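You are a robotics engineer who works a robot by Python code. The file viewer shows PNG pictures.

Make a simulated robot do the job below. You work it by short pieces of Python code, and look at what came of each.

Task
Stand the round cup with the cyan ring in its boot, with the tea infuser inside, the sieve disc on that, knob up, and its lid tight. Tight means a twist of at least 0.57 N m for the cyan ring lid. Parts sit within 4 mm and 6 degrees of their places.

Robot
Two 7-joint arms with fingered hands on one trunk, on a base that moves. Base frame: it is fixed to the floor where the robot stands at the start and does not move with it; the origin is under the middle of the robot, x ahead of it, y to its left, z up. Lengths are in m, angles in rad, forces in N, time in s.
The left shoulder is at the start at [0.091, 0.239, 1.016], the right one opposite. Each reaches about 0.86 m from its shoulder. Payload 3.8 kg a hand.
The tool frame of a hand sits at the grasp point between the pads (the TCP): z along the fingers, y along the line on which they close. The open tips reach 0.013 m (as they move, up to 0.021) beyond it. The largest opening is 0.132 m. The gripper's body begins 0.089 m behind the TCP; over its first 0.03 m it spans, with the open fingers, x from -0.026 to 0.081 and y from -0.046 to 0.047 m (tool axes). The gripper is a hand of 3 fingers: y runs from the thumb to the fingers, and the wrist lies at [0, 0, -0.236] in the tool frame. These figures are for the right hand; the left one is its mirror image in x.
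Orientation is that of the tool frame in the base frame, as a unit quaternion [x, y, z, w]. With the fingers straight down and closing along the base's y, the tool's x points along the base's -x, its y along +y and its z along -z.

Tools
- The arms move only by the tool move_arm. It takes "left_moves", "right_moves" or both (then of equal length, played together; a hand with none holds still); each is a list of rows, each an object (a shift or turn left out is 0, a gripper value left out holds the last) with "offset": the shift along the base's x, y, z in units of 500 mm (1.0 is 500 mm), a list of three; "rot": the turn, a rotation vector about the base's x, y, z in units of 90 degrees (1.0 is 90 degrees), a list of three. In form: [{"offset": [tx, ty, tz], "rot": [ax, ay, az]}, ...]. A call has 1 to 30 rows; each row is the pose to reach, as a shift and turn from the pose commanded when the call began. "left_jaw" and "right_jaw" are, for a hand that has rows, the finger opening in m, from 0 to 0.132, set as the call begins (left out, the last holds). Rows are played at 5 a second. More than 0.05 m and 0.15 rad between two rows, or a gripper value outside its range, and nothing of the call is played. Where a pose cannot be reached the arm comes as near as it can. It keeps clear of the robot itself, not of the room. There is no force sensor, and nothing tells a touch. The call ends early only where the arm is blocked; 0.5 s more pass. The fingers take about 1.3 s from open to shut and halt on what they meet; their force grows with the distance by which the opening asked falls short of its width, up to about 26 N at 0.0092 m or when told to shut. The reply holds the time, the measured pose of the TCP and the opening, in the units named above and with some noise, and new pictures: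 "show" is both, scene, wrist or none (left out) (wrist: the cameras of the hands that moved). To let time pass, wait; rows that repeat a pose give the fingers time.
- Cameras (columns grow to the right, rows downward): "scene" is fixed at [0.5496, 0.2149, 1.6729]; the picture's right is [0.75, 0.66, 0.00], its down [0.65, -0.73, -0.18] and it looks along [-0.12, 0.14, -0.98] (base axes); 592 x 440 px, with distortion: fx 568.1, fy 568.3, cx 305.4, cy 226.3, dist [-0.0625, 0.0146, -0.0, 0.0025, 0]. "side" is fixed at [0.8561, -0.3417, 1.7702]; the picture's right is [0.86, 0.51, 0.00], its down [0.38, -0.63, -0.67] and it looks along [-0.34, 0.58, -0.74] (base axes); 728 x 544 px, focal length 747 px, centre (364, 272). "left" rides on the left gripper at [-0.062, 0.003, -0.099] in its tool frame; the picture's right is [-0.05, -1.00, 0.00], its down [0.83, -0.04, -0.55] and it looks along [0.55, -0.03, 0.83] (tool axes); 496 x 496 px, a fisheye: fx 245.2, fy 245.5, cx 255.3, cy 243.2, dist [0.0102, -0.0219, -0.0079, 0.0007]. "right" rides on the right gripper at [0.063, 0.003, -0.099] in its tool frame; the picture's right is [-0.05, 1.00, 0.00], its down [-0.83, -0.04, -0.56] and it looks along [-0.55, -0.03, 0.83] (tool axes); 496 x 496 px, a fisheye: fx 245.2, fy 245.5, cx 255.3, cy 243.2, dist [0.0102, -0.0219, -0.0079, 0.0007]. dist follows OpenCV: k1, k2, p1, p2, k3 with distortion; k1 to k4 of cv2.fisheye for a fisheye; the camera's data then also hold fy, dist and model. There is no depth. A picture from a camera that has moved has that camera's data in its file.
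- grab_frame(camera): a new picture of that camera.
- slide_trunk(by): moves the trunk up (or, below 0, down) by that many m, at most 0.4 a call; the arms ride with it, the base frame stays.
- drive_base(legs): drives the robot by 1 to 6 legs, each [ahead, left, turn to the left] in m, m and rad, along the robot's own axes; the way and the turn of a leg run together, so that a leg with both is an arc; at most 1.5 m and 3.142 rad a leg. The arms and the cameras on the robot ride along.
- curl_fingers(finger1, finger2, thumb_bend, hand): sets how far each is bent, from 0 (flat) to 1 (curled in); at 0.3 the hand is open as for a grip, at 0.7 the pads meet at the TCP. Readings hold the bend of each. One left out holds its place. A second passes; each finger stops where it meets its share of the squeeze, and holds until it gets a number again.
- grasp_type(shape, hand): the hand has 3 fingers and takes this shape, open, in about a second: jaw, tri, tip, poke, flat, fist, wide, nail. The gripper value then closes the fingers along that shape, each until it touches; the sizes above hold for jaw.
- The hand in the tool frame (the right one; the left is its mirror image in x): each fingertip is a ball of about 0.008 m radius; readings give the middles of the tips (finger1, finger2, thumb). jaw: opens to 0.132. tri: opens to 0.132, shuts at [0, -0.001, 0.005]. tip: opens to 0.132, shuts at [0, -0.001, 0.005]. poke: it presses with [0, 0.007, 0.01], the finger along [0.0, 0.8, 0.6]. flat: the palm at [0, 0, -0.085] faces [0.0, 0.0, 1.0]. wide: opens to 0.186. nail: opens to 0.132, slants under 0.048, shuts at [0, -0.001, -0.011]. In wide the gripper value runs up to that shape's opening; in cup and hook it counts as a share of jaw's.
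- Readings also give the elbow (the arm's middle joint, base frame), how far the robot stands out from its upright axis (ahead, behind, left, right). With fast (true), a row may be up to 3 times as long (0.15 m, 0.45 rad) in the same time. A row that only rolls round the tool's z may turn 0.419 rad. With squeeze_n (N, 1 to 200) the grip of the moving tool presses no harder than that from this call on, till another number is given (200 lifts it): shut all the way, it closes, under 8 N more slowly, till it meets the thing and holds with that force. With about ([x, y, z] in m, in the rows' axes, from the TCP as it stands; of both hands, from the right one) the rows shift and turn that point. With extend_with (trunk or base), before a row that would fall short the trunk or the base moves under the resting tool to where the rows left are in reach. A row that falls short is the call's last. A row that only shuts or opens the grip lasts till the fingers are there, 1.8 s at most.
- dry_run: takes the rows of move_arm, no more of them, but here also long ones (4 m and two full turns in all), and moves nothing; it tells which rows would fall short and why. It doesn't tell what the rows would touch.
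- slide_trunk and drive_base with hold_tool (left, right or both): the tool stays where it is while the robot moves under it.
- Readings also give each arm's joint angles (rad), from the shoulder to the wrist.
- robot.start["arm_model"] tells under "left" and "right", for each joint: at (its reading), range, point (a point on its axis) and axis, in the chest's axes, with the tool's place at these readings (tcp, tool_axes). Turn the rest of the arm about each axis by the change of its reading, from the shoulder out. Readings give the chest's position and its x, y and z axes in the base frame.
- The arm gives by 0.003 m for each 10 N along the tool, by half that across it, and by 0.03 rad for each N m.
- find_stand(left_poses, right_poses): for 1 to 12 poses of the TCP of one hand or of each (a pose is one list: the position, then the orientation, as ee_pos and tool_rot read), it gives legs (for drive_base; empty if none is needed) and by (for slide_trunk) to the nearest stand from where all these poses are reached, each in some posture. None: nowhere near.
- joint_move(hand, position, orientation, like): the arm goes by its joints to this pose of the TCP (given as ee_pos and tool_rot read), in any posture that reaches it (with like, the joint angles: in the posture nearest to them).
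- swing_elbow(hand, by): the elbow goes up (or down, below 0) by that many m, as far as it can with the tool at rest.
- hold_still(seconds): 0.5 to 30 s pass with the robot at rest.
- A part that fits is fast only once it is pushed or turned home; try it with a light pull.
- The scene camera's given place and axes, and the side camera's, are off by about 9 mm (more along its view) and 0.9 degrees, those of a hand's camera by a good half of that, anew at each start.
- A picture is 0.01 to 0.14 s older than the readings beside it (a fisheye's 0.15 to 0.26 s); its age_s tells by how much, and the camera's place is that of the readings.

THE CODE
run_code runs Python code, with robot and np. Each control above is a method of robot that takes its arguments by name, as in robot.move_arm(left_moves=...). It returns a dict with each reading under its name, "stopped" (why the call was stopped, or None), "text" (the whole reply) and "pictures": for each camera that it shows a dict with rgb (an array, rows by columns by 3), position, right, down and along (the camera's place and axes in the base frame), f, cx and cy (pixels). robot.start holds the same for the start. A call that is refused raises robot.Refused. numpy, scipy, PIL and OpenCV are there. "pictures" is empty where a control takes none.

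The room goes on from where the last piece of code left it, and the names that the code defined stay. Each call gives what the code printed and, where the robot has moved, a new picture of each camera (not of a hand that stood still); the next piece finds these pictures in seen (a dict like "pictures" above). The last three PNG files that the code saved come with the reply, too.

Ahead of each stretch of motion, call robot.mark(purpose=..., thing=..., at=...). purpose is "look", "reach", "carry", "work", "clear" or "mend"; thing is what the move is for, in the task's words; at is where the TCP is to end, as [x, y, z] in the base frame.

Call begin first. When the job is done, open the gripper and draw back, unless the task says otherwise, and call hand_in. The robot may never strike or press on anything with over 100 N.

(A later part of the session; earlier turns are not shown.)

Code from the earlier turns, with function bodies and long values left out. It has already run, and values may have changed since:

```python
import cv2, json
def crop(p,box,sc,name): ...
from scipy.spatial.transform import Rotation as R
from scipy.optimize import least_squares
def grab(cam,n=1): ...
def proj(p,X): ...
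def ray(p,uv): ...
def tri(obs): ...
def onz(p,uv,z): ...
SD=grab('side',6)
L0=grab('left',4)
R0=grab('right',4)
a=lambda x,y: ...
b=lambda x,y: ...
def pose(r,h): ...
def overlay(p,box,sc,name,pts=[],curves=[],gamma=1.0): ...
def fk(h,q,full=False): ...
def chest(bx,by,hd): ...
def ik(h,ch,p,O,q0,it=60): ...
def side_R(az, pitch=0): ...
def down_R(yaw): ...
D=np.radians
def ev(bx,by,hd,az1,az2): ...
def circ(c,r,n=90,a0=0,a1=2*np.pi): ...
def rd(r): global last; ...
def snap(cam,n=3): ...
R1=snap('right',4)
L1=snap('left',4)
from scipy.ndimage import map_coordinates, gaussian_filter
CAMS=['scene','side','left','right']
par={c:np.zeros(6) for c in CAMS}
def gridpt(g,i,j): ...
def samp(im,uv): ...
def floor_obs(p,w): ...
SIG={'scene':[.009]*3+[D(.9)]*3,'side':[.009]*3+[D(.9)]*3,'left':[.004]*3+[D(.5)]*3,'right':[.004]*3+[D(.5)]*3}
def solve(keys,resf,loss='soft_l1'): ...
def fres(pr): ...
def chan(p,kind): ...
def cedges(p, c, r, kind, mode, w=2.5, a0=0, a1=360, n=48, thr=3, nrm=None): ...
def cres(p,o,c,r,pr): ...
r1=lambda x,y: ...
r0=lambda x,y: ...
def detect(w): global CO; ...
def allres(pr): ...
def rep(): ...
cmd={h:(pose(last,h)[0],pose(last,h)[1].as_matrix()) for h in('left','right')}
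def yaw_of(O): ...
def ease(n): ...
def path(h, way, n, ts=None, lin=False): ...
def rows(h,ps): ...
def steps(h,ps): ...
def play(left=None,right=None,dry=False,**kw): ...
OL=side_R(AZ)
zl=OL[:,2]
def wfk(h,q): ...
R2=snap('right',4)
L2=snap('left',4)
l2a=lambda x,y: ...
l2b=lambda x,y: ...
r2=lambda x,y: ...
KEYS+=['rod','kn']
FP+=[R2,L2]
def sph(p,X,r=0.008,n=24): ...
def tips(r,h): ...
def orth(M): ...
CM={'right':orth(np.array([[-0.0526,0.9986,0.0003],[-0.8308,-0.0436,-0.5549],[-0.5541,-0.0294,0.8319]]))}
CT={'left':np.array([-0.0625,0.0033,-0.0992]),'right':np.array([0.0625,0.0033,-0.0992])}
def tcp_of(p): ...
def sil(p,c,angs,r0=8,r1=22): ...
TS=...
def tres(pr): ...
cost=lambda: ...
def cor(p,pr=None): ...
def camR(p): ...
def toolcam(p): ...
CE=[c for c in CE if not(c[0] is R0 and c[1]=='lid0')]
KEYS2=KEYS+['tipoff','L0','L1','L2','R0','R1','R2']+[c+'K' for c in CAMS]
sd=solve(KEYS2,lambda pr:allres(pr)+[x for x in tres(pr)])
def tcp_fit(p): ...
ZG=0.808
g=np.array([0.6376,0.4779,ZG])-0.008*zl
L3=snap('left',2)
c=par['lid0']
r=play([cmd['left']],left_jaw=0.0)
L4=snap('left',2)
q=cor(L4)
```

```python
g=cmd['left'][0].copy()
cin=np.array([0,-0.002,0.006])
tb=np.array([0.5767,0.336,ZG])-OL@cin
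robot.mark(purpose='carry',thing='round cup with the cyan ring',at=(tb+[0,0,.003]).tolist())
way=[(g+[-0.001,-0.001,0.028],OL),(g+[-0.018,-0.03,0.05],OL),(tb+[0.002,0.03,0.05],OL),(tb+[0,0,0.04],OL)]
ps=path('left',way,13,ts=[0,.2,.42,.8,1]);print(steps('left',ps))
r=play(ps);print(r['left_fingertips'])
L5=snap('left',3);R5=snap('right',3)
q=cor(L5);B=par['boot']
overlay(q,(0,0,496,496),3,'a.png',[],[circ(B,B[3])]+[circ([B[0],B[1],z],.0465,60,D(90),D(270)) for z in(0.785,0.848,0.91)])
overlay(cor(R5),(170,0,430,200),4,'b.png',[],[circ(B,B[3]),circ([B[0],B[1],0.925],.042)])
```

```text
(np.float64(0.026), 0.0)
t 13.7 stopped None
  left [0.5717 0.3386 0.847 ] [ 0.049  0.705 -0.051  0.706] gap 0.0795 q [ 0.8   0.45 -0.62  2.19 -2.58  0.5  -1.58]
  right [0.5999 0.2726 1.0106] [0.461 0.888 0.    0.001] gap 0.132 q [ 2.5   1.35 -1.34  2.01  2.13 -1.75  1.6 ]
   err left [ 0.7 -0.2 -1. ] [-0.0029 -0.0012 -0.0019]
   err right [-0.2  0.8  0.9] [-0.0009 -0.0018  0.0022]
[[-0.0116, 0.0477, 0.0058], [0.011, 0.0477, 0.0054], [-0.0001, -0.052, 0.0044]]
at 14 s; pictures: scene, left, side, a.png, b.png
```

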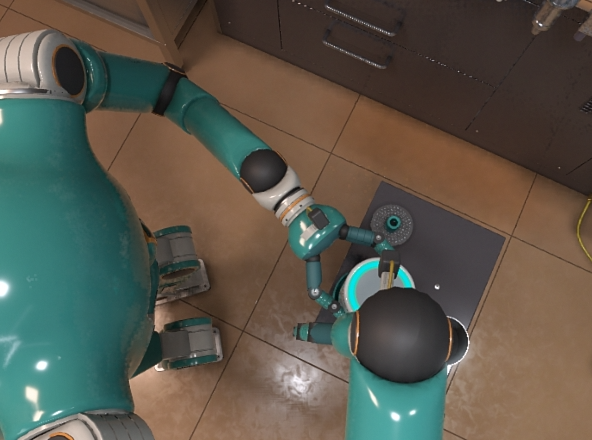

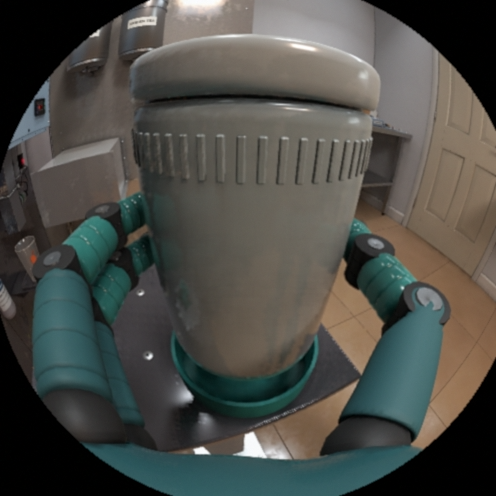

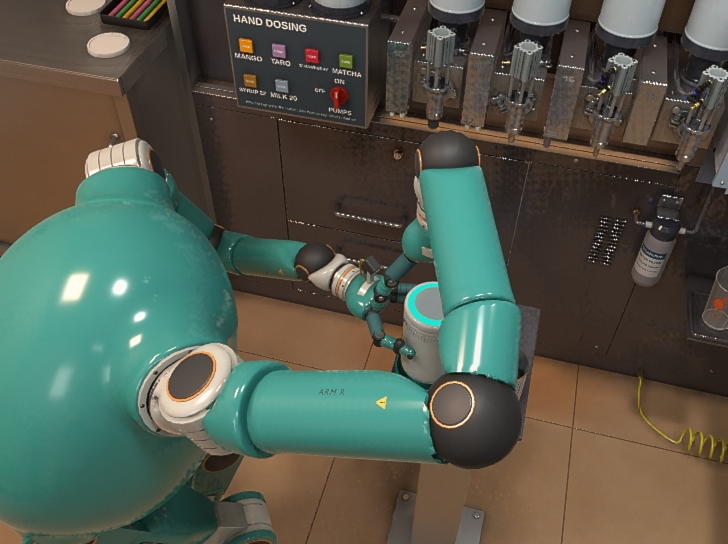

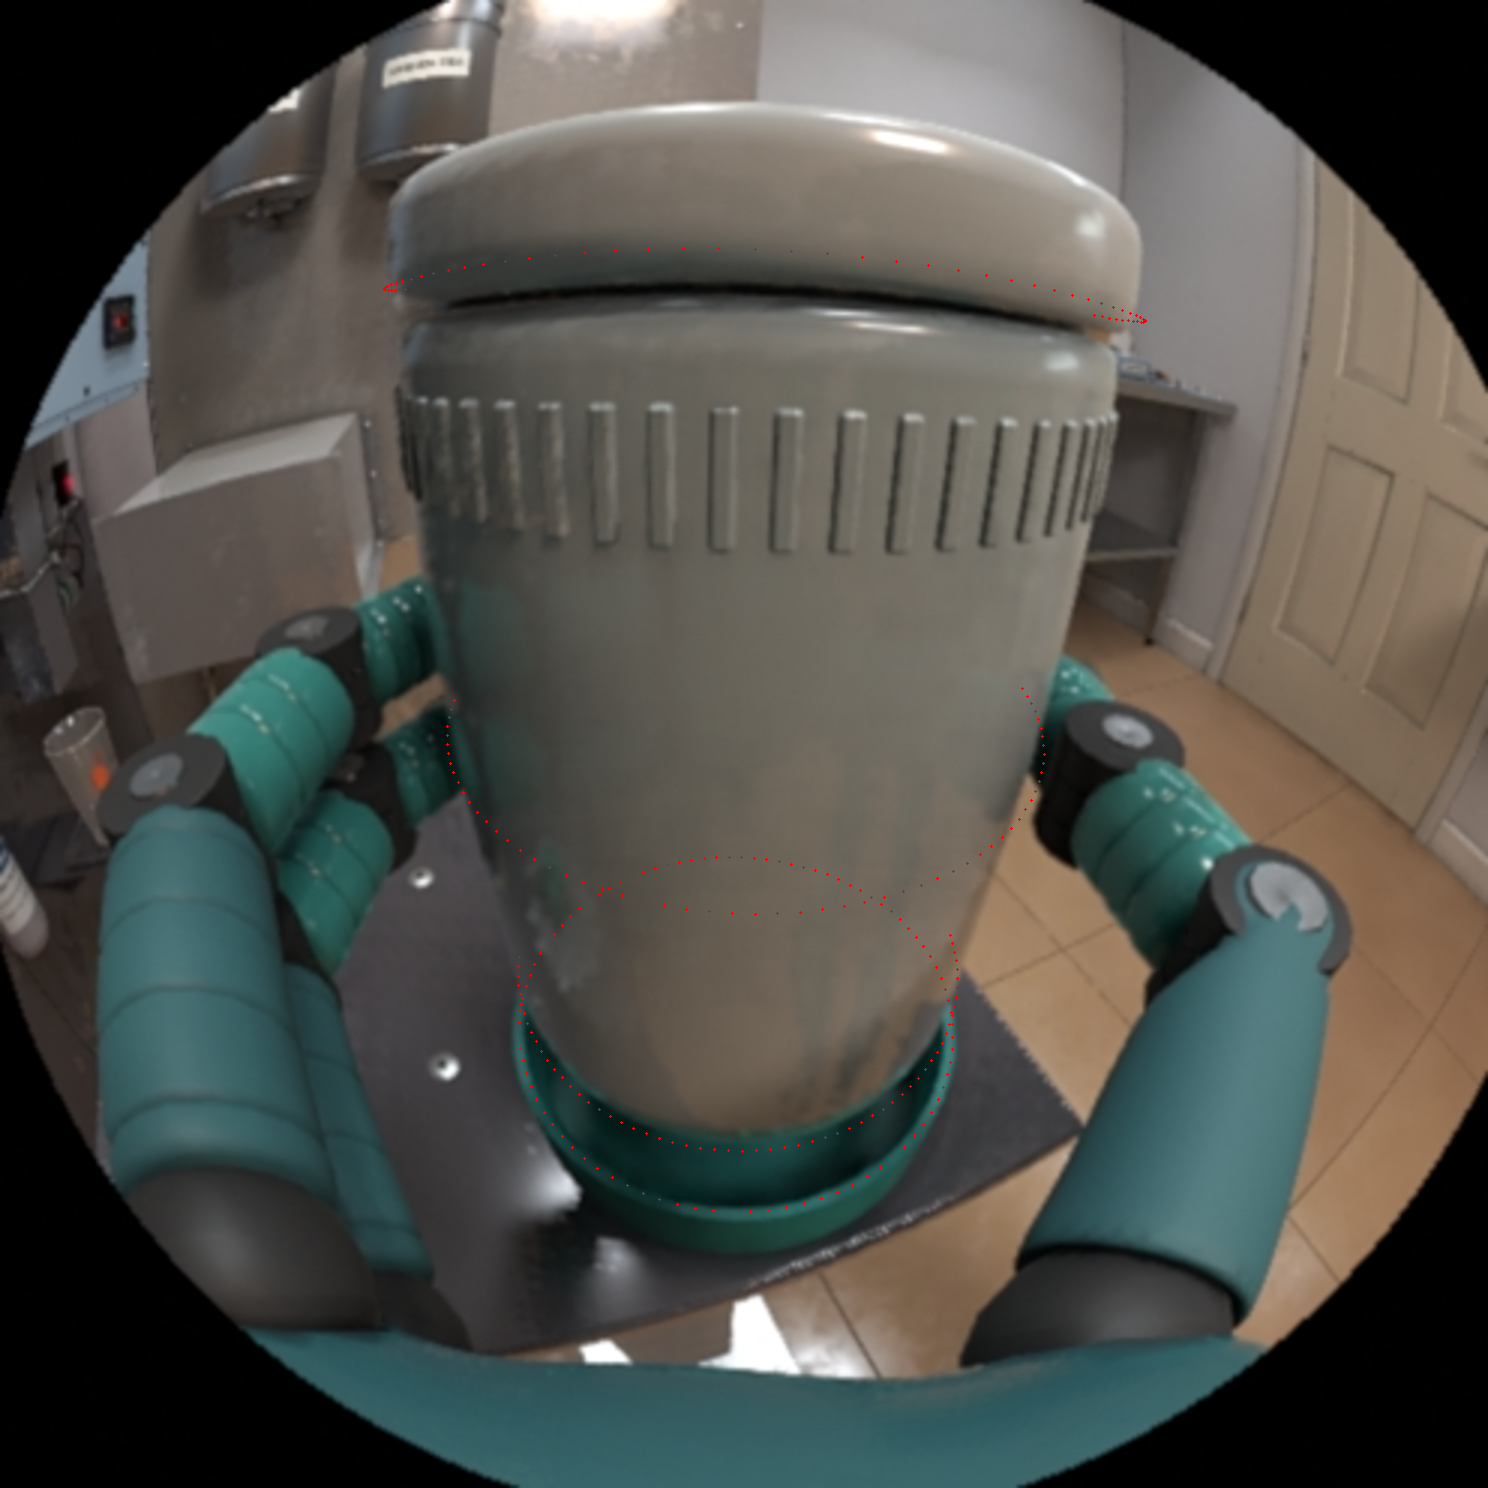

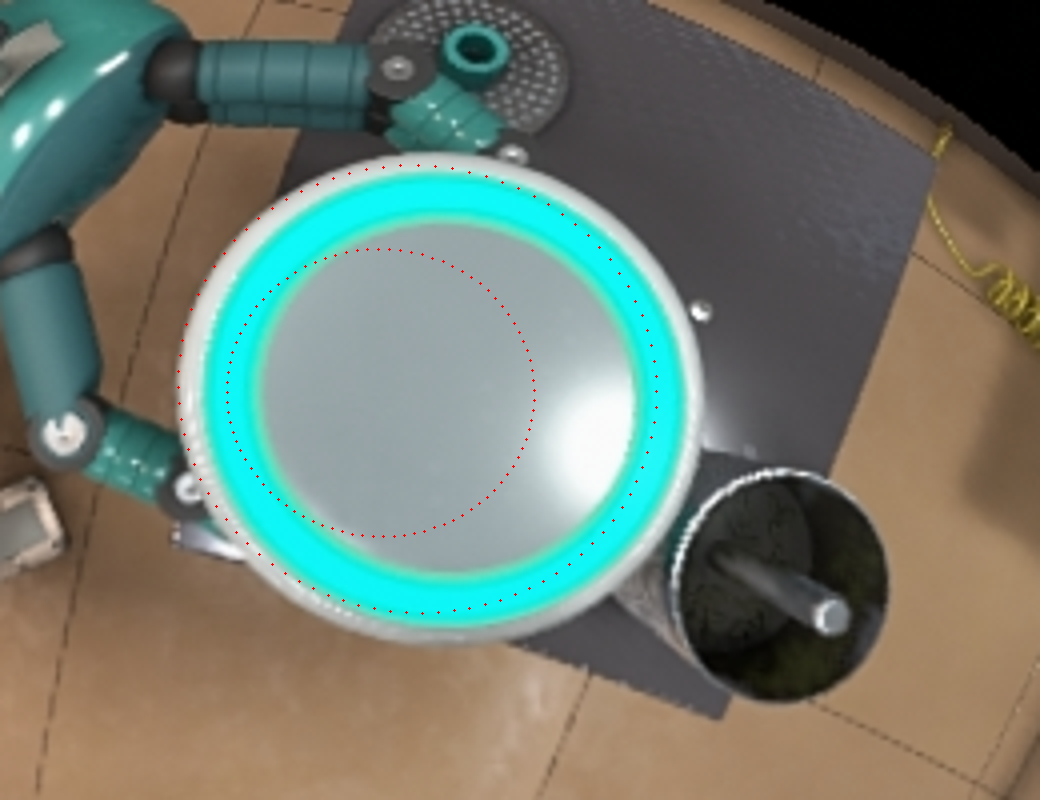

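```python
print(R5['position']-R2['position'],R5['along']-R2['along'])
A_=R2['rgb'].astype(np.float32).mean(2);B_=R5['rgb'].astype(np.float32).mean(2)
for (x,y) in((378,150),(290,12),(240,230),(150,130)):
    y0=max(0,y-16);print((x,y),cv2.phaseCorrelate(A_[y0:y0+32,x-16:x+16],B_[y0:y0+32,x-16:x+16],cv2.createHanningWindow((32,32),cv2.CV_32F)))
def fitring(p,c0,radii=((0.042,-1),(0.0333,1)),a0=0,a1=360,w0=8):
    c=np.array(c0,float)
    for w in(w0,3,1.5):
        E=[(r_,cedges(p,c,r_,'cyan',m,w,a0,a1,thr=15)) for r_,m in radii]
        s=least_squares(lambda x:np.concatenate([cres(p,o,x,r_,par) for r_,o in E]),c,loss='soft_l1',f_scale=.3,x_scale=.001);c=s.x
    return c,np.median(np.abs(s.fun))
R5b=dict(R2);R5b['rgb']=R5['rgb']
print(fitring(R5b,[0.58,0.337,0.925]),fitring(R5,[0.58,0.337,0.925]))
SC5=snap('scene',3);print(fitring(SC5,[0.58,0.337,0.925],a0=70,a1=190,w0=4))
def cyl_edges(p,c,r,zs,w=6):
    q=cor(p);out=[];im=p['rgb'].astype(float)
    for z in zs:
        for sg in(1,-1):
            P_=[]
            for zz in(z,z+.002):
                cc=np.array([c[0],c[1]]);d=q['position'][:2]-cc;L=np.linalg.norm(d);an=np.arctan2(d[1],d[0])+sg*np.arccos(r/L)
                P_.append(proj(q,[c[0]+r*np.cos(an),c[1]+r*np.sin(an),zz])[0])
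            tg=P_[1]-P_[0];tg/=np.linalg.norm(tg);n=np.array([-tg[1],tg[0]]);s=np.arange(-w-.5,w+.51,.1)
            pt=P_[0]+s[:,None,None]*n+np.array([-1,0,1])[None,:,None]*tg
            pr=np.array([gaussian_filter(map_coordinates(im[...,k],[pt[...,1],pt[...,0]],order=1).mean(1),4,mode='nearest') for k in range(3)])
            sc=np.linalg.norm(pr[:,10:]-pr[:,:-10],axis=0);i=sc.argmax()
            if sc[i]>6 and 0<i<len(sc)-1: out.append((z,*(P_[0]+s[i+5]*n)))
    return np.array(out)
def axdist(q,uv,c,ax):
    d=ray(q,uv);n=np.cross(d,ax);n/=np.linalg.norm(n,axis=1)[:,None];return np.abs(n@(c-q['position']))
# radius profile from the two views of the standing cup
c=par['lid0']
for p in(L2,L3):
    E=cyl_edges(p,c,.046,np.arange(.75,.885,.004),4);dd=axdist(cor(p),E[:,1:],np.array([c[0],c[1],0]),np.array([0,0,1.]))
    print([(round(z,3),(dd[E[:,0]==z]*1000).round(1).tolist()) for z in np.unique(E[:,0])])
E=cyl_edges(L5,B,.0455,np.arange(.79,.925,.004),4);dd=axdist(cor(L5),E[:,1:],np.array([B[0],B[1],0]),np.array([0,0,1.]))
print([(round(z-.04,3),(dd[E[:,0]==z]*1000).round(1).tolist()) for z in np.unique(E[:,0])])
o=cedges(L5,B,B[3],'green',2,3,95,250);s=least_squares(lambda x:cres(L5,o,np.r_[x,B[2]],B[3],par),B[:2],loss='soft_l1',x_scale=.001);print('boot in L5',s.x,B)
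```

```text
[ 1.e-04 -3.e-04  3.e-04] [ 0.0011  0.0009 -0.0001]
(378, 150) ((0.5637907800722672, -0.8950302447199086), 0.9745495705865324)
(290, 12) ((-0.05744611243088826, -0.9344980712005153), 0.8948648036457598)
(240, 230) ((-0.18277953546022374, -0.4647103353950186), 0.9976883810013533)
(150, 130) ((-0.003635094185572285, -0.6717460351300026), 1.0002129916101694)
(array([0.58073085, 0.33681501, 0.92664747]), np.float64(0.1981865896384658)) (array([0.58160318, 0.3371528 , 0.92701643]), np.float64(0.19377483346128607))
(array([0.58108029, 0.33885496, 0.91056439]), np.float64(0.15179864076528032))
[(np.float64(0.75), [47.2, 48.5]), (np.float64(0.754), [47.0, 44.4]), (np.float64(0.758), [47.0, 44.2]), (np.float64(0.762), [47.0, 44.2]), (np.float64(0.766), [46.9, 42.8]), (np.float64(0.77), [47.1, 44.9]), (np.float64(0.774), [46.9, 45.7]), (np.float64(0.778), [47.1, 45.4]), (np.float64(0.782), [46.9, 45.7]), (np.float64(0.786), [47.1, 45.8]), (np.float64(0.79), [46.9, 45.6]), (np.float64(0.794), [47.2, 45.7]), (np.float64(0.798), [47.1, 46.1]), (np.float64(0.802), [47.0, 45.7]), (np.float64(0.806), [46.9, 45.7]), (np.float64(0.81), [46.8, 45.7]), (np.float64(0.814), [47.0, 45.3]), (np.float64(0.818), [46.8, 45.3]), (np.float64(0.822), [47.0, 45.0]), (np.float64(0.826), [47.1, 45.2]), (np.float64(0.83), [46.8, 45.0]), (np.float64(0.834), [47.0, 45.2]), (np.float64(0.838), [47.1, 45.1]), (np.float64(0.842), [46.9, 44.9]), (np.float64(0.846), [45.4, 46.9]), (np.float64(0.85), [47.6, 46.8]), (np.float64(0.854), [47.7, 47.2]), (np.float64(0.858), [47.5, 44.2]), (np.float64(0.862), [46.9, 46.1]), (np.float64(0.866), [46.3, 44.7]), (np.float64(0.87), [47.3, 45.8]), (np.float64(0.874), [47.6, 46.2]), (np.float64(0.878), [47.2, 44.1]), (np.float64(0.882), [46.7, 46.1])]
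[(np.float64(0.75), [46.2]), (np.float64(0.754), [46.2, 44.5]), (np.float64(0.758), [46.3]), (np.float64(0.762), [46.3]), (np.float64(0.766), [46.4]), (np.float64(0.77), [46.3, 44.0]), (np.float64(0.774), [46.3, 44.2]), (np.float64(0.778), [46.3, 44.5]), (np.float64(0.782), [46.4, 45.2]), (np.float64(0.786), [46.3, 45.0]), (np.float64(0.79), [46.4, 45.5]), (np.float64(0.794), [46.3, 45.6]), (np.float64(0.798), [46.4, 45.5]), (np.float64(0.802), [46.4, 45.7]), (np.float64(0.806), [46.4, 45.7]), (np.float64(0.81), [46.4, 46.0]), (np.float64(0.814), [46.4, 46.1]), (np.float64(0.818), [46.4, 46.0]), (np.float64(0.822), [46.3, 46.0]), (np.float64(0.826), [46.3, 46.0]), (np.float64(0.83), [46.3, 46.0]), (np.float64(0.834), [46.3, 45.9]), (np.float64(0.838), [46.3, 45.5]), (np.float64(0.842), [46.3, 45.5]), (np.float64(0.846), [47.1, 46.7]), (np.float64(0.85), [47.0, 46.7]), (np.float64(0.854), [47.2, 46.7]), (np.float64(0.858), [46.5, 45.0]), (np.float64(0.862), [46.2, 44.8]), (np.float64(0.866), [45.9, 44.6]), (np.float64(0.87), [47.0, 45.7]), (np.float64(0.874), [47.3, 45.5]), (np.float64(0.878), [47.2, 45.2]), (np.float64(0.882), [45.6, 45.4])]
[(np.float64(0.75), [46.7, 47.6]), (np.float64(0.754), [45.3, 46.7]), (np.float64(0.758), [44.8, 45.6]), (np.float64(0.762), [44.7]), (np.float64(0.766), [44.7]), (np.float64(0.77), [44.3]), (np.float64(0.774), [44.3]), (np.float64(0.778), [44.2, 44.6]), (np.float64(0.782), [44.3]), (np.float64(0.786), [44.3, 44.8]), (np.float64(0.79), [44.4, 45.4]), (np.float64(0.794), [44.4, 45.3]), (np.float64(0.798), [44.5, 45.4]), (np.float64(0.802), [47.1, 46.6]), (np.float64(0.806), [47.0, 45.5]), (np.float64(0.81), [44.6, 45.5]), (np.float64(0.814), [44.5, 45.5]), (np.float64(0.818), [44.5, 44.1]), (np.float64(0.822), [44.5, 46.0]), (np.float64(0.826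), [44.4, 45.4]), (np.float64(0.83), [44.5, 45.2]), (np.float64(0.834), [44.5, 46.4]), (np.float64(0.838), [44.5, 45.2]), (np.float64(0.842), [44.4, 44.6]), (np.float64(0.846), [44.5, 45.7]), (np.float64(0.85), [45.2, 45.9]), (np.float64(0.854), [45.1, 45.8]), (np.float64(0.858), [45.0, 45.9]), (np.float64(0.862), [44.2]), (np.float64(0.866), [45.1]), (np.float64(0.87), [45.0, 44.5]), (np.float64(0.874), [45.3, 45.4]), (np.float64(0.878), [45.2, 45.8]), (np.float64(0.882), [44.2, 44.8])]
boot in L5 [0.57655221 0.33687849] [0.57667533 0.33599856 0.76293273 0.05069067]
at 14 s; pictures: none, as the robot has not moved
```

```python
obs=[(R1,cedges(R1,[B[0],B[1],0.738],.0485,'green',-1,3,-60,50)),(SD,cedges(SD,[B[0],B[1],0.738],.0485,'green',-1,3,60,170)),(R2,cedges(R2,[B[0],B[1],0.738],.0485,'green',-1,2,0,360))]
s=least_squares(lambda x:np.concatenate([cres(p,o,[B[0],B[1],x[0]],x[1],par) for p,o in obs]),[.738,.0485],loss='soft_l1',f_scale=.3,x_scale=.001);print('boot floor',s.x,[len(o) for p,o in obs])
tb2=tb+[-0.0035,0.0007,0]
robot.mark(purpose='carry',thing='round cup with the cyan ring',at=(tb2+[0,0,.003]).tolist())
ps=[(tb2+[0.001,0,0.037],OL)]+[(tb2+[0,0,z],OL) for z in(0.032,0.025,0.018,0.012,0.007,0.004,0.002)]
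r=play(ps);print(r['left_fingertips'])
L6=snap('left',3);R6=snap('right',3)
print(tcp_of(L6)[0]-cmd['left'][0])
print(fitring(R6,[0.577,0.336,0.889]))
overlay(cor(L6),(0,0,496,496),3,'a.png',[],[circ(B,B[3])])
```

```text
boot floor [0.73885539 0.04691061] [48, 48, 44]
t 15.5 stopped None
  left [0.5672 0.3395 0.8099] [ 0.046  0.704 -0.05   0.707] gap 0.0795 q [ 0.75  0.47 -0.65  2.12 -2.51  0.39 -1.69]
  right [0.5999 0.2725 1.0104] [ 0.461  0.887 -0.001  0.   ] gap 0.132 q [ 2.5   1.35 -1.34  2.01  2.13 -1.75  1.6 ]
   err left [-0.3 -0.  -0.1] [-0.0059 -0.0038  0.0038]
   err right [-0.2  0.7  0.7] [-0.0018  0.0009  0.0013]
[[-0.0116, 0.0477, 0.0058], [0.011, 0.0477, 0.0054], [-0.0001, -0.052, 0.0044]]
[-0.00111836 -0.00059116  0.00155234]
(array([0.57734798, 0.33713612, 0.89154109]), np.float64(0.10795239037430905))
at 16 s; pictures: scene, left, side, a.png
```

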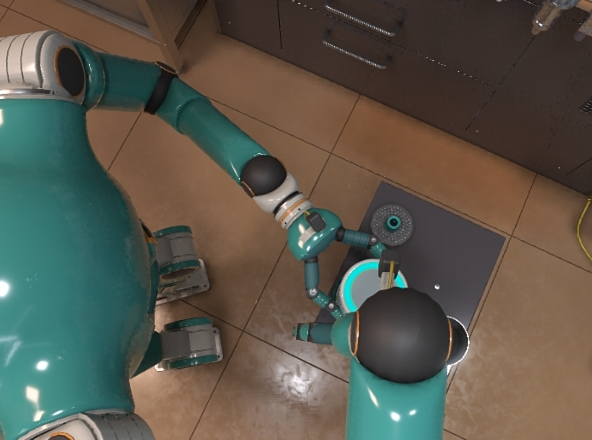

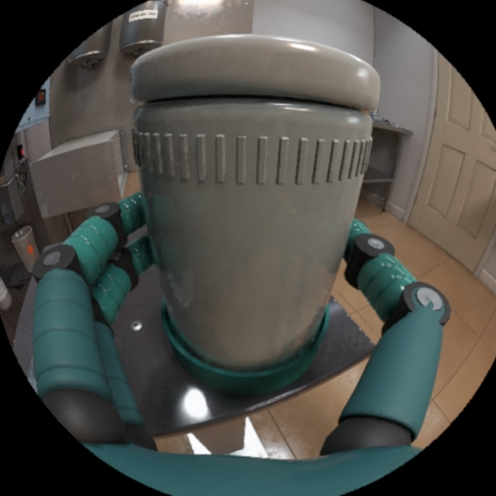

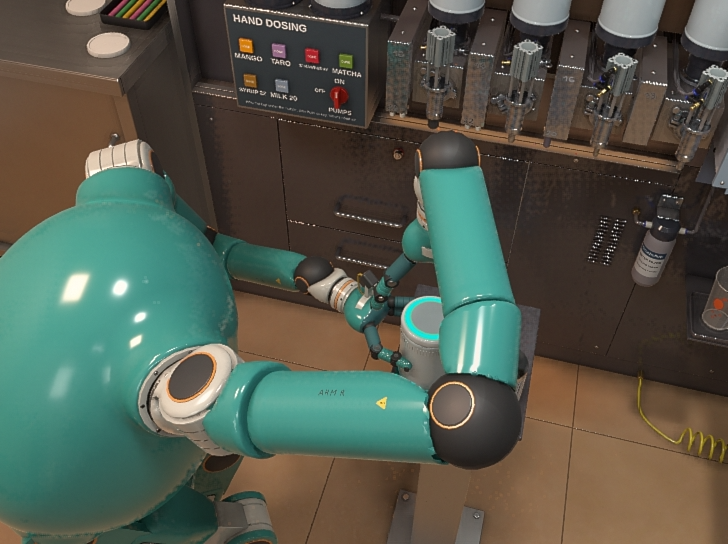

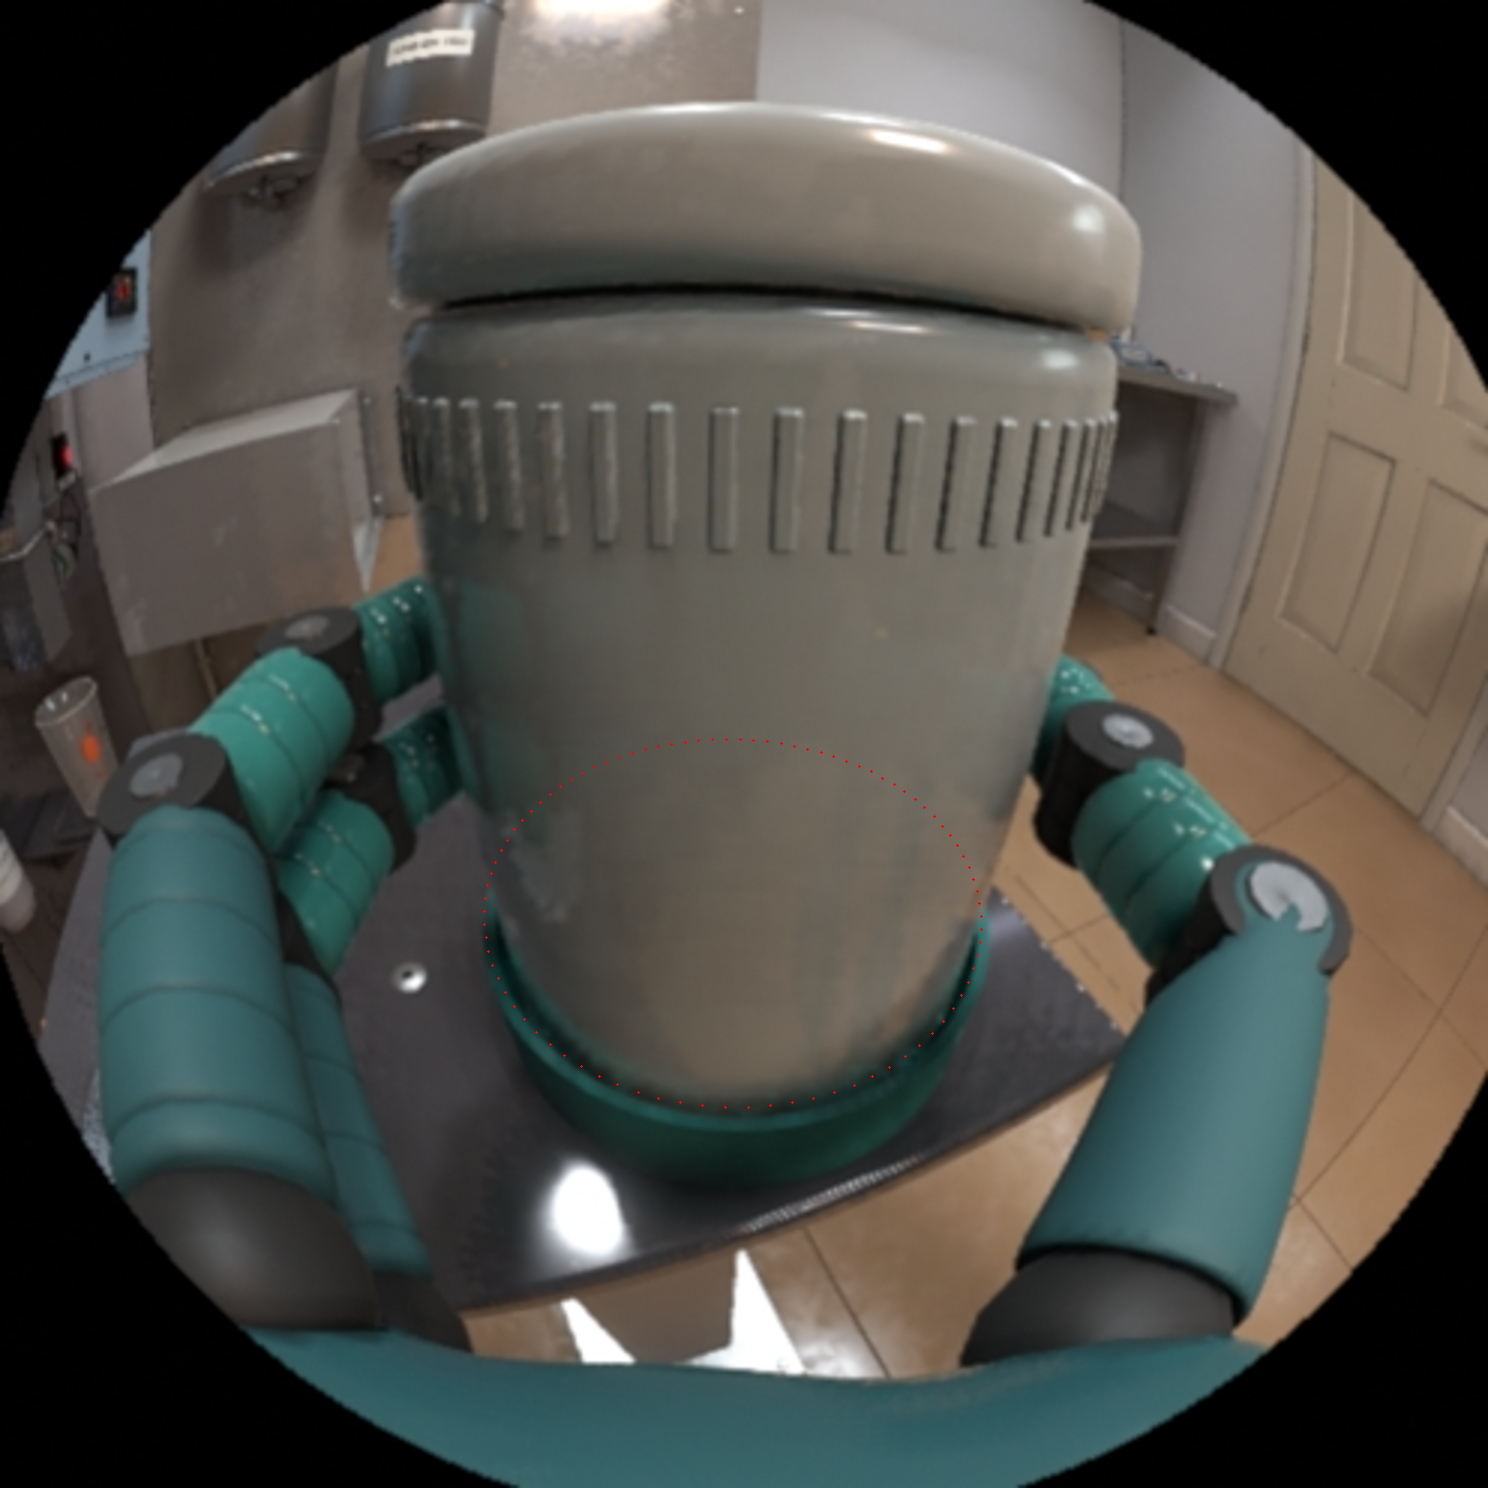

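```python
for p,uv in((L5,(444/3-.5,1066/3-.5)),(L6,(408/3-.5,977/3-.5))):
    o=cedges(p,B,B[3],'green',2,5,100,245)
    s=least_squares(lambda x:cres(p,o,x,B[3],par),B[:3],loss='soft_l1',f_scale=.3,x_scale=.001)
    s2=least_squares(lambda x:cres(p,o,np.r_[x,B[2]],B[3],par),B[:2],loss='soft_l1',f_scale=.3,x_scale=.001)
    print('boot',s.x.round(4),s2.x.round(4),'screw px',(proj(cor(p),par['s1'])[0]-uv).round(1),onz(cor(p),uv,par['s1'][2])-par['s1'],tcp_of(p)[0].round(4),R.from_matrix(tcp_of(p)[1]@OL.T).as_rotvec().round(4))
SD6=snap('side',3);SC6=snap('scene',3)
overlay(cor(SD6),(370,270,480,420),8,'a.png',[],[circ(B,B[3],60),circ([B[0],B[1],0.890],.042,60)])
overlay(cor(R6),(170,0,430,200),4,'b.png',[par['s1'],par['kn'],par['rod'],par['c2'],par['c3']],[circ([B[0],B[1],0.890],.042)])
```

```text
boot [0.577  0.3367 0.7612] [0.5766 0.3369] screw px [ 1.2 -0. ] [[-4.93649713e-05  1.04633823e-03  0.00000000e+00]] [0.5724 0.3395 0.8478] [-0.0018 -0.0014  0.0018]
boot [0.576  0.3356 0.759 ] [0.5745 0.3365] screw px [ 0.1 -3. ] [[-0.00278476 -0.00044047  0.        ]] [0.5664 0.3389 0.8116] [-0.0025 -0.0021  0.0005]
at 16 s; pictures: a.png, b.png
```

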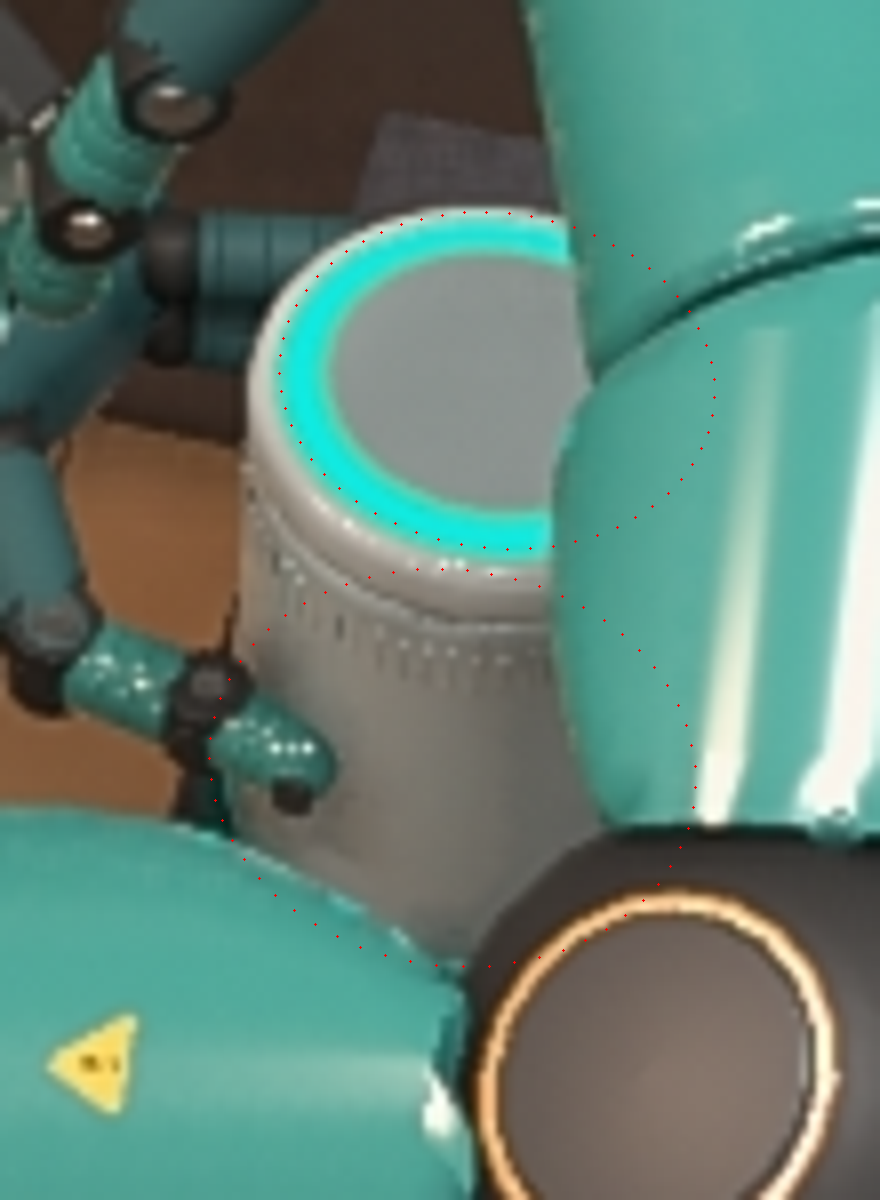

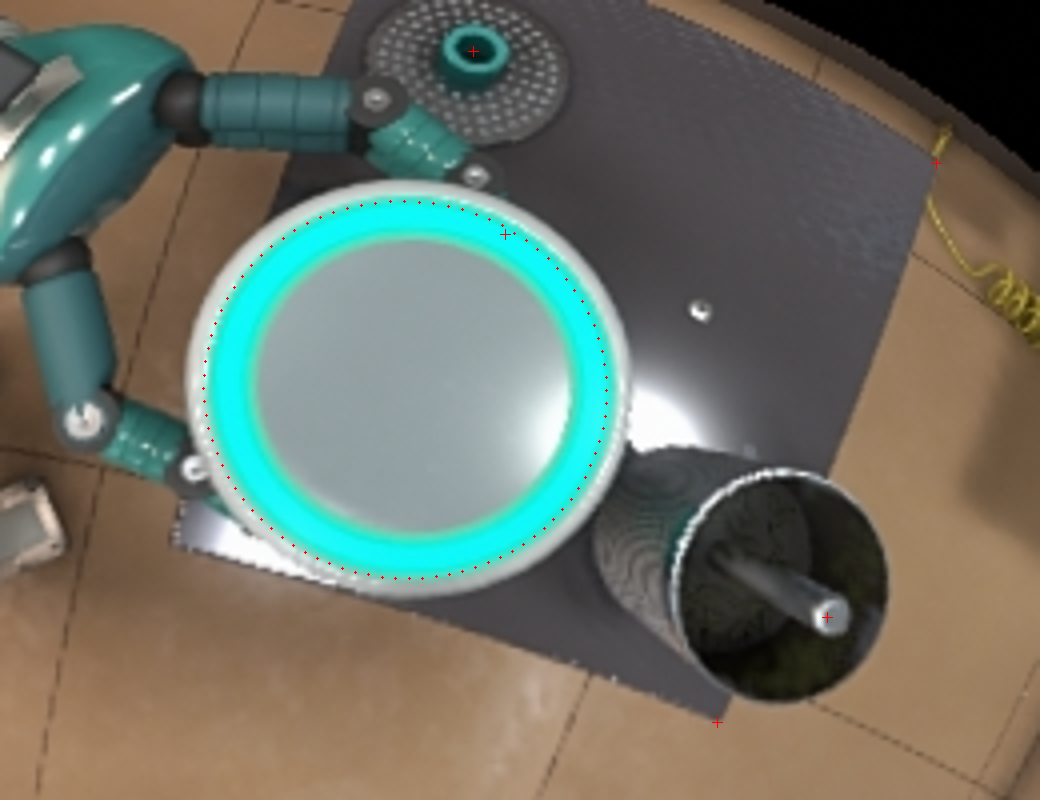

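```python
def align(p,feats,name):
    # small pose correction of one picture from fixed points
    p['id']=name;par[name]=np.zeros(6);SIG[name]=[.001]*3+[.002]*3
    fo=floor_obs(p,2.5)
    def f(pr):
        out=[(proj(cor(p,pr),X)[0]-uv)/.5 for X,uv in feats]
        if len(fo): out.append(((proj(cor(p,pr),gridpt(pr['grid'],fo[:,0],fo[:,1]))-fo[:,2:4])*fo[:,4:6]).sum(1)/0.7)
        return out
    solve([name],f);print(name,len(fo),par[name].round(4))
r6=lambda x,y:np.array((170+x/4-.5,y/4-.5))
align(R6,[(par['kn'],r6(476,50)),(par['rod'],r6(831,615)),(par['c2'],r6(938,160))],'R6')
def fitring_multi(PS,c0,radii=((0.042,-1),(0.0333,1)),w0=4):
    c=np.array(c0,float)
    for w in(w0,2,1.5):
        E=[(p,r_,cedges(p,c,r_,'cyan',m,w,a0,a1,thr=15)) for p,a0,a1 in PS for r_,m in radii]
        s=least_squares(lambda x:np.concatenate([cres(p,o,x,r_,par) for p,r_,o in E]),c,loss='soft_l1',f_scale=.3,x_scale=.001);c=s.x
    return c,np.median(np.abs(s.fun))
print(fitring(R6,[0.577,0.336,0.889]))
lid,e=fitring_multi([(R6,0,360),(SD6,110,290),(SC6,70,190)],[0.577,0.336,0.889]);print(lid,e)
YW0=D(-113)
gl=np.array([lid[0],lid[1],lid[2]-0.0045])
ps=path('right',[((0.585,0.315,0.975),down_R(D(-85))),(gl+[0,0,0.04],down_R(D(-108))),(gl,down_R(YW0))],11,ts=[0,.4,.72,1]);print(steps('right',ps))
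r=play(right=ps+[(gl,down_R(YW0+D(a_))) for a_ in(80,160,240,315)],dry=True)
if 'every row is in reach' in r['text'] and abs(lid[2]-0.889)<0.003:
    robot.mark(purpose='reach',thing='cyan ring lid',at=gl.tolist())
    r=play(right=ps,right_jaw=0.118)
    L7=snap('left',2);R7=snap('right',2)
    q=cor(L7);overlay(q,(0,0,496,260),3,'a.png',[],[sph(q,X) for X in tips(last,'right')])
```

```text
R6 257 [-0.0008 -0.0003  0.0004 -0.0031 -0.0011  0.0029]
(array([0.57716018, 0.33616009, 0.89101308]), np.float64(0.1025763254025629))
[0.57697173 0.33609586 0.88928067] 0.3035843236156045
(np.float64(0.023), 0.164)
right hand would fall short: row 14, 15 (row 14: joint 1, 7 at its end (1 is at the shoulder); short by 0.001 m and 1.466 rad; another posture of the arm reaches the last pose; with extend_with the robot looks for a place from which the rows are in reach)
right fingertips at the last pose, as now bent (base frame): [[0.616, 0.272, 0.88], [0.594, 0.263, 0.88], [0.549, 0.405, 0.881]]
at 16 s; pictures: scene, side
```

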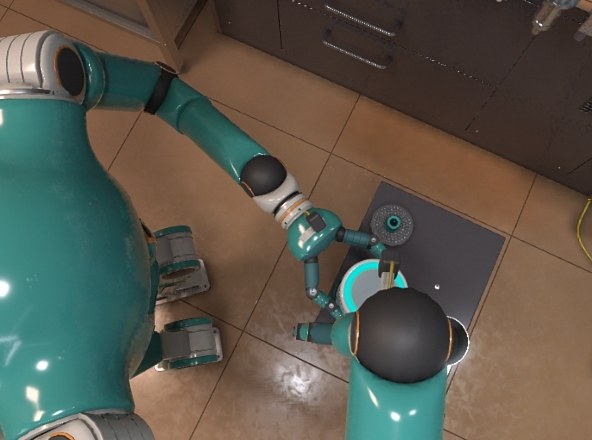

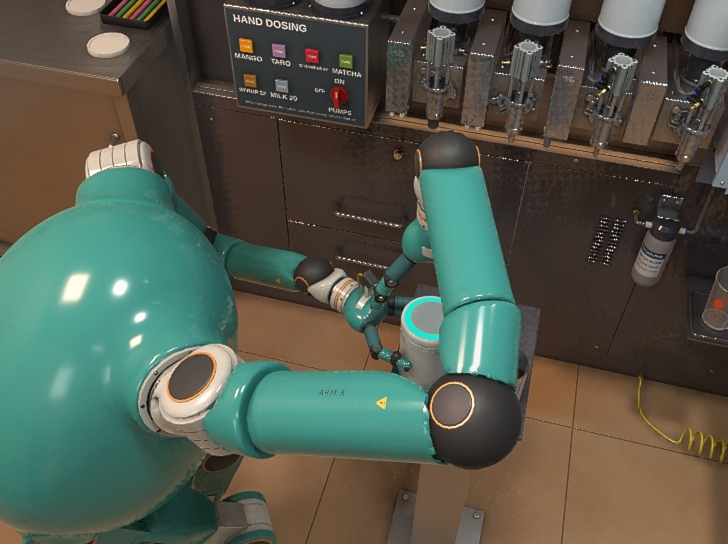

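```python
def rows(h,ps):
    p0,O0=cmd[h];out=[];pv=np.zeros(3)
    for p,O in ps:
        v=R.from_matrix(O@O0.T).as_rotvec();n=np.linalg.norm(v)
        if n>1e-6: v=min([v,v*(n-2*np.pi)/n,v*(n+2*np.pi)/n],key=lambda x:np.linalg.norm(x-pv))
        pv=v;out.append({'offset':((p-p0)/.5).tolist(),'rot':(v/(np.pi/2)).tolist()})
    return out
ps=path('right',[((0.585,0.315,0.975),down_R(D(-80))),(gl+[0,0,0.04],down_R(D(-103))),(gl,down_R(YW0))],12,ts=[0,.4,.72,1]);print(steps('right',ps))
r=play(right=ps+[(gl,down_R(YW0+D(a_))) for a_ in(80,160,240,315)],dry=True)
if 'every row is in reach' in r['text']:
    robot.mark(purpose='reach',thing='cyan ring lid',at=gl.tolist())
    r=play(right=ps,right_jaw=0.118)
    L7=snap('left',2);R7=snap('right',2)
    q=cor(L7);overlay(q,(0,0,496,260),3,'a.png',[],[sph(q,X) for X in tips(last,'right')])
```

```text
(np.float64(0.021), 0.139)
every row is in reach
right fingertips at the last pose, as now bent (base frame): [[0.616, 0.272, 0.88], [0.594, 0.263, 0.88], [0.549, 0.405, 0.881]]
t 18.2 stopped None
  left [0.5671 0.3396 0.8098] [ 0.049  0.705 -0.049  0.706] gap 0.0797 q [ 0.75  0.48 -0.65  2.12 -2.51  0.38 -1.7 ]
  right [0.577  0.338  0.8856] [ 0.833  0.553  0.002 -0.001] gap 0.1158 q [ 2.4   1.16 -1.58  2.01  1.91 -1.43  2.67]
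   err left [-0.4  0.1 -0.2] [-0.0001 -0.0014  0.0009]
   err right [0.  1.9 0.8] [ 0.0039 -0.0022  0.0028]
at 18 s; pictures: scene, right, left, side, a.png
```

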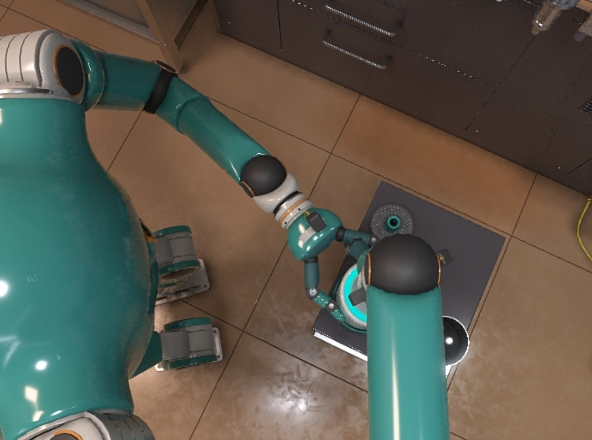

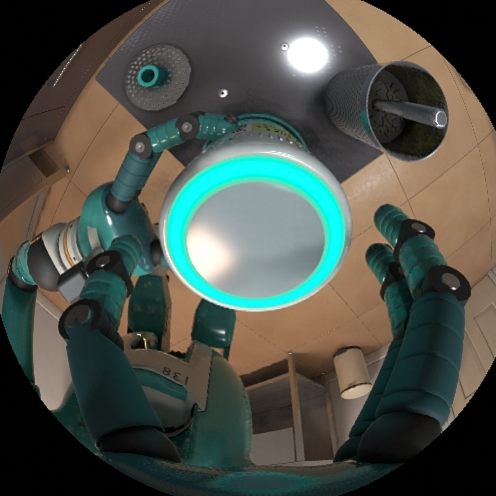

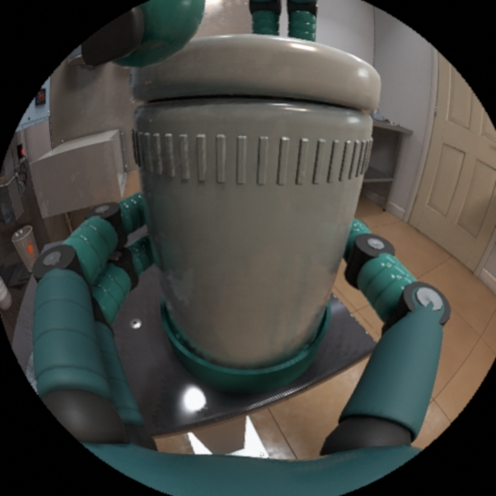

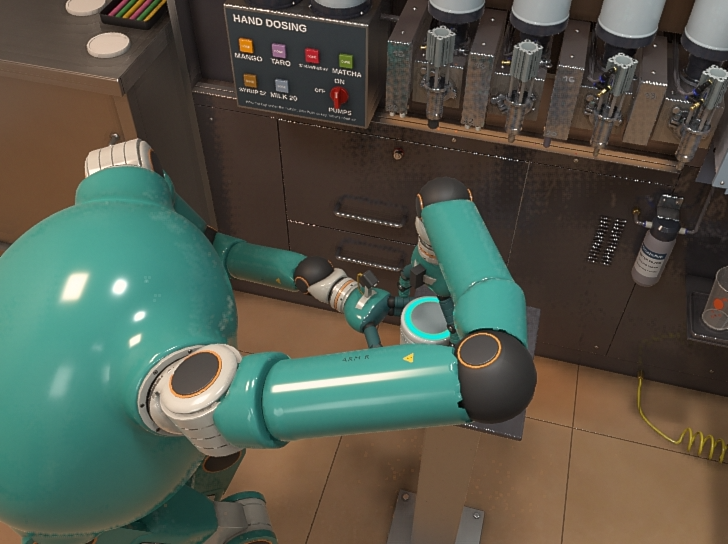

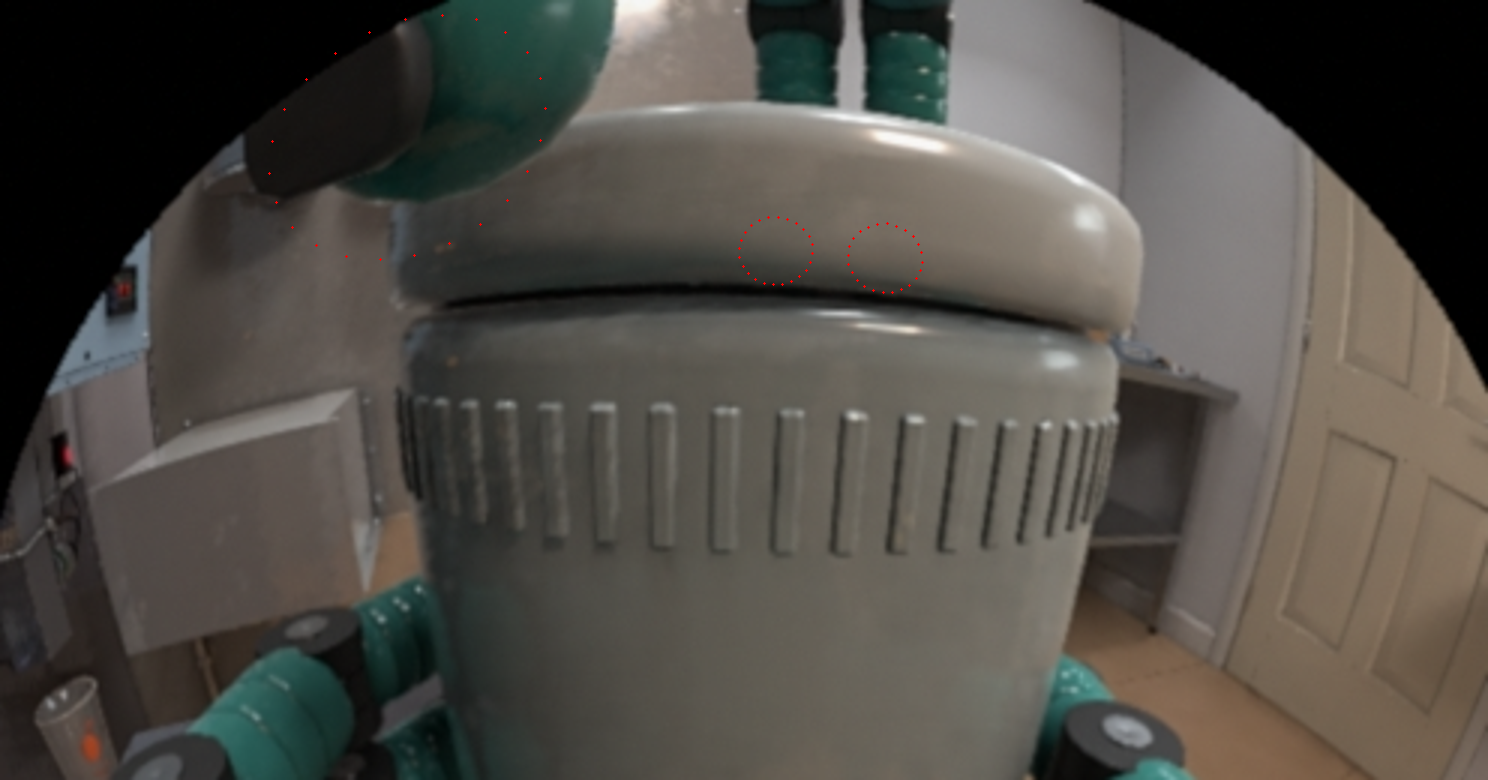

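```python
def ring_in_tool(p,guess=(0,0,-0.0045),tilt=False):
    # lid ring in the tool frame of the hand carrying camera p (frame flipped so that z is up)
    t=toolcam(p);F=np.diag([-1.,1,-1]);t['position']=F@t['position'];t['M']=CM[p['cam']]@F
    c,e=fitring(t,F@np.array(guess));return F@c,e
print(ring_in_tool(R7),fitring(R7,lid),tcp_of(R7)[0]-cmd['right'][0],tcp_of(L7)[0]-cmd['left'][0])
print(last['right_fingertips'])
q=cor(R7);overlay(q,(0,0,496,330),3,'a.png',[par['s1'],par['kn'],par['rod'],par['c2'],par['c1']],[sph(q,X) for X in tips(last,'right')]+[circ(lid,.042)])
```

```text
(array([ 1.05666980e-03, -8.82714353e-05, -6.82352627e-04]), np.float64(0.5928844408842071)) (array([0.57788428, 0.33839559, 0.88547326]), np.float64(0.594532028634979)) [5.90343747e-04 1.31629251e-03 1.66955655e-05] [-0.00112609 -0.00037314  0.00140775]
[[0.0121, 0.0659, 0.005], [-0.0117, 0.0671, 0.0049], [-0.0005, -0.0674, 0.0039]]
at 18 s; pictures: a.png
```

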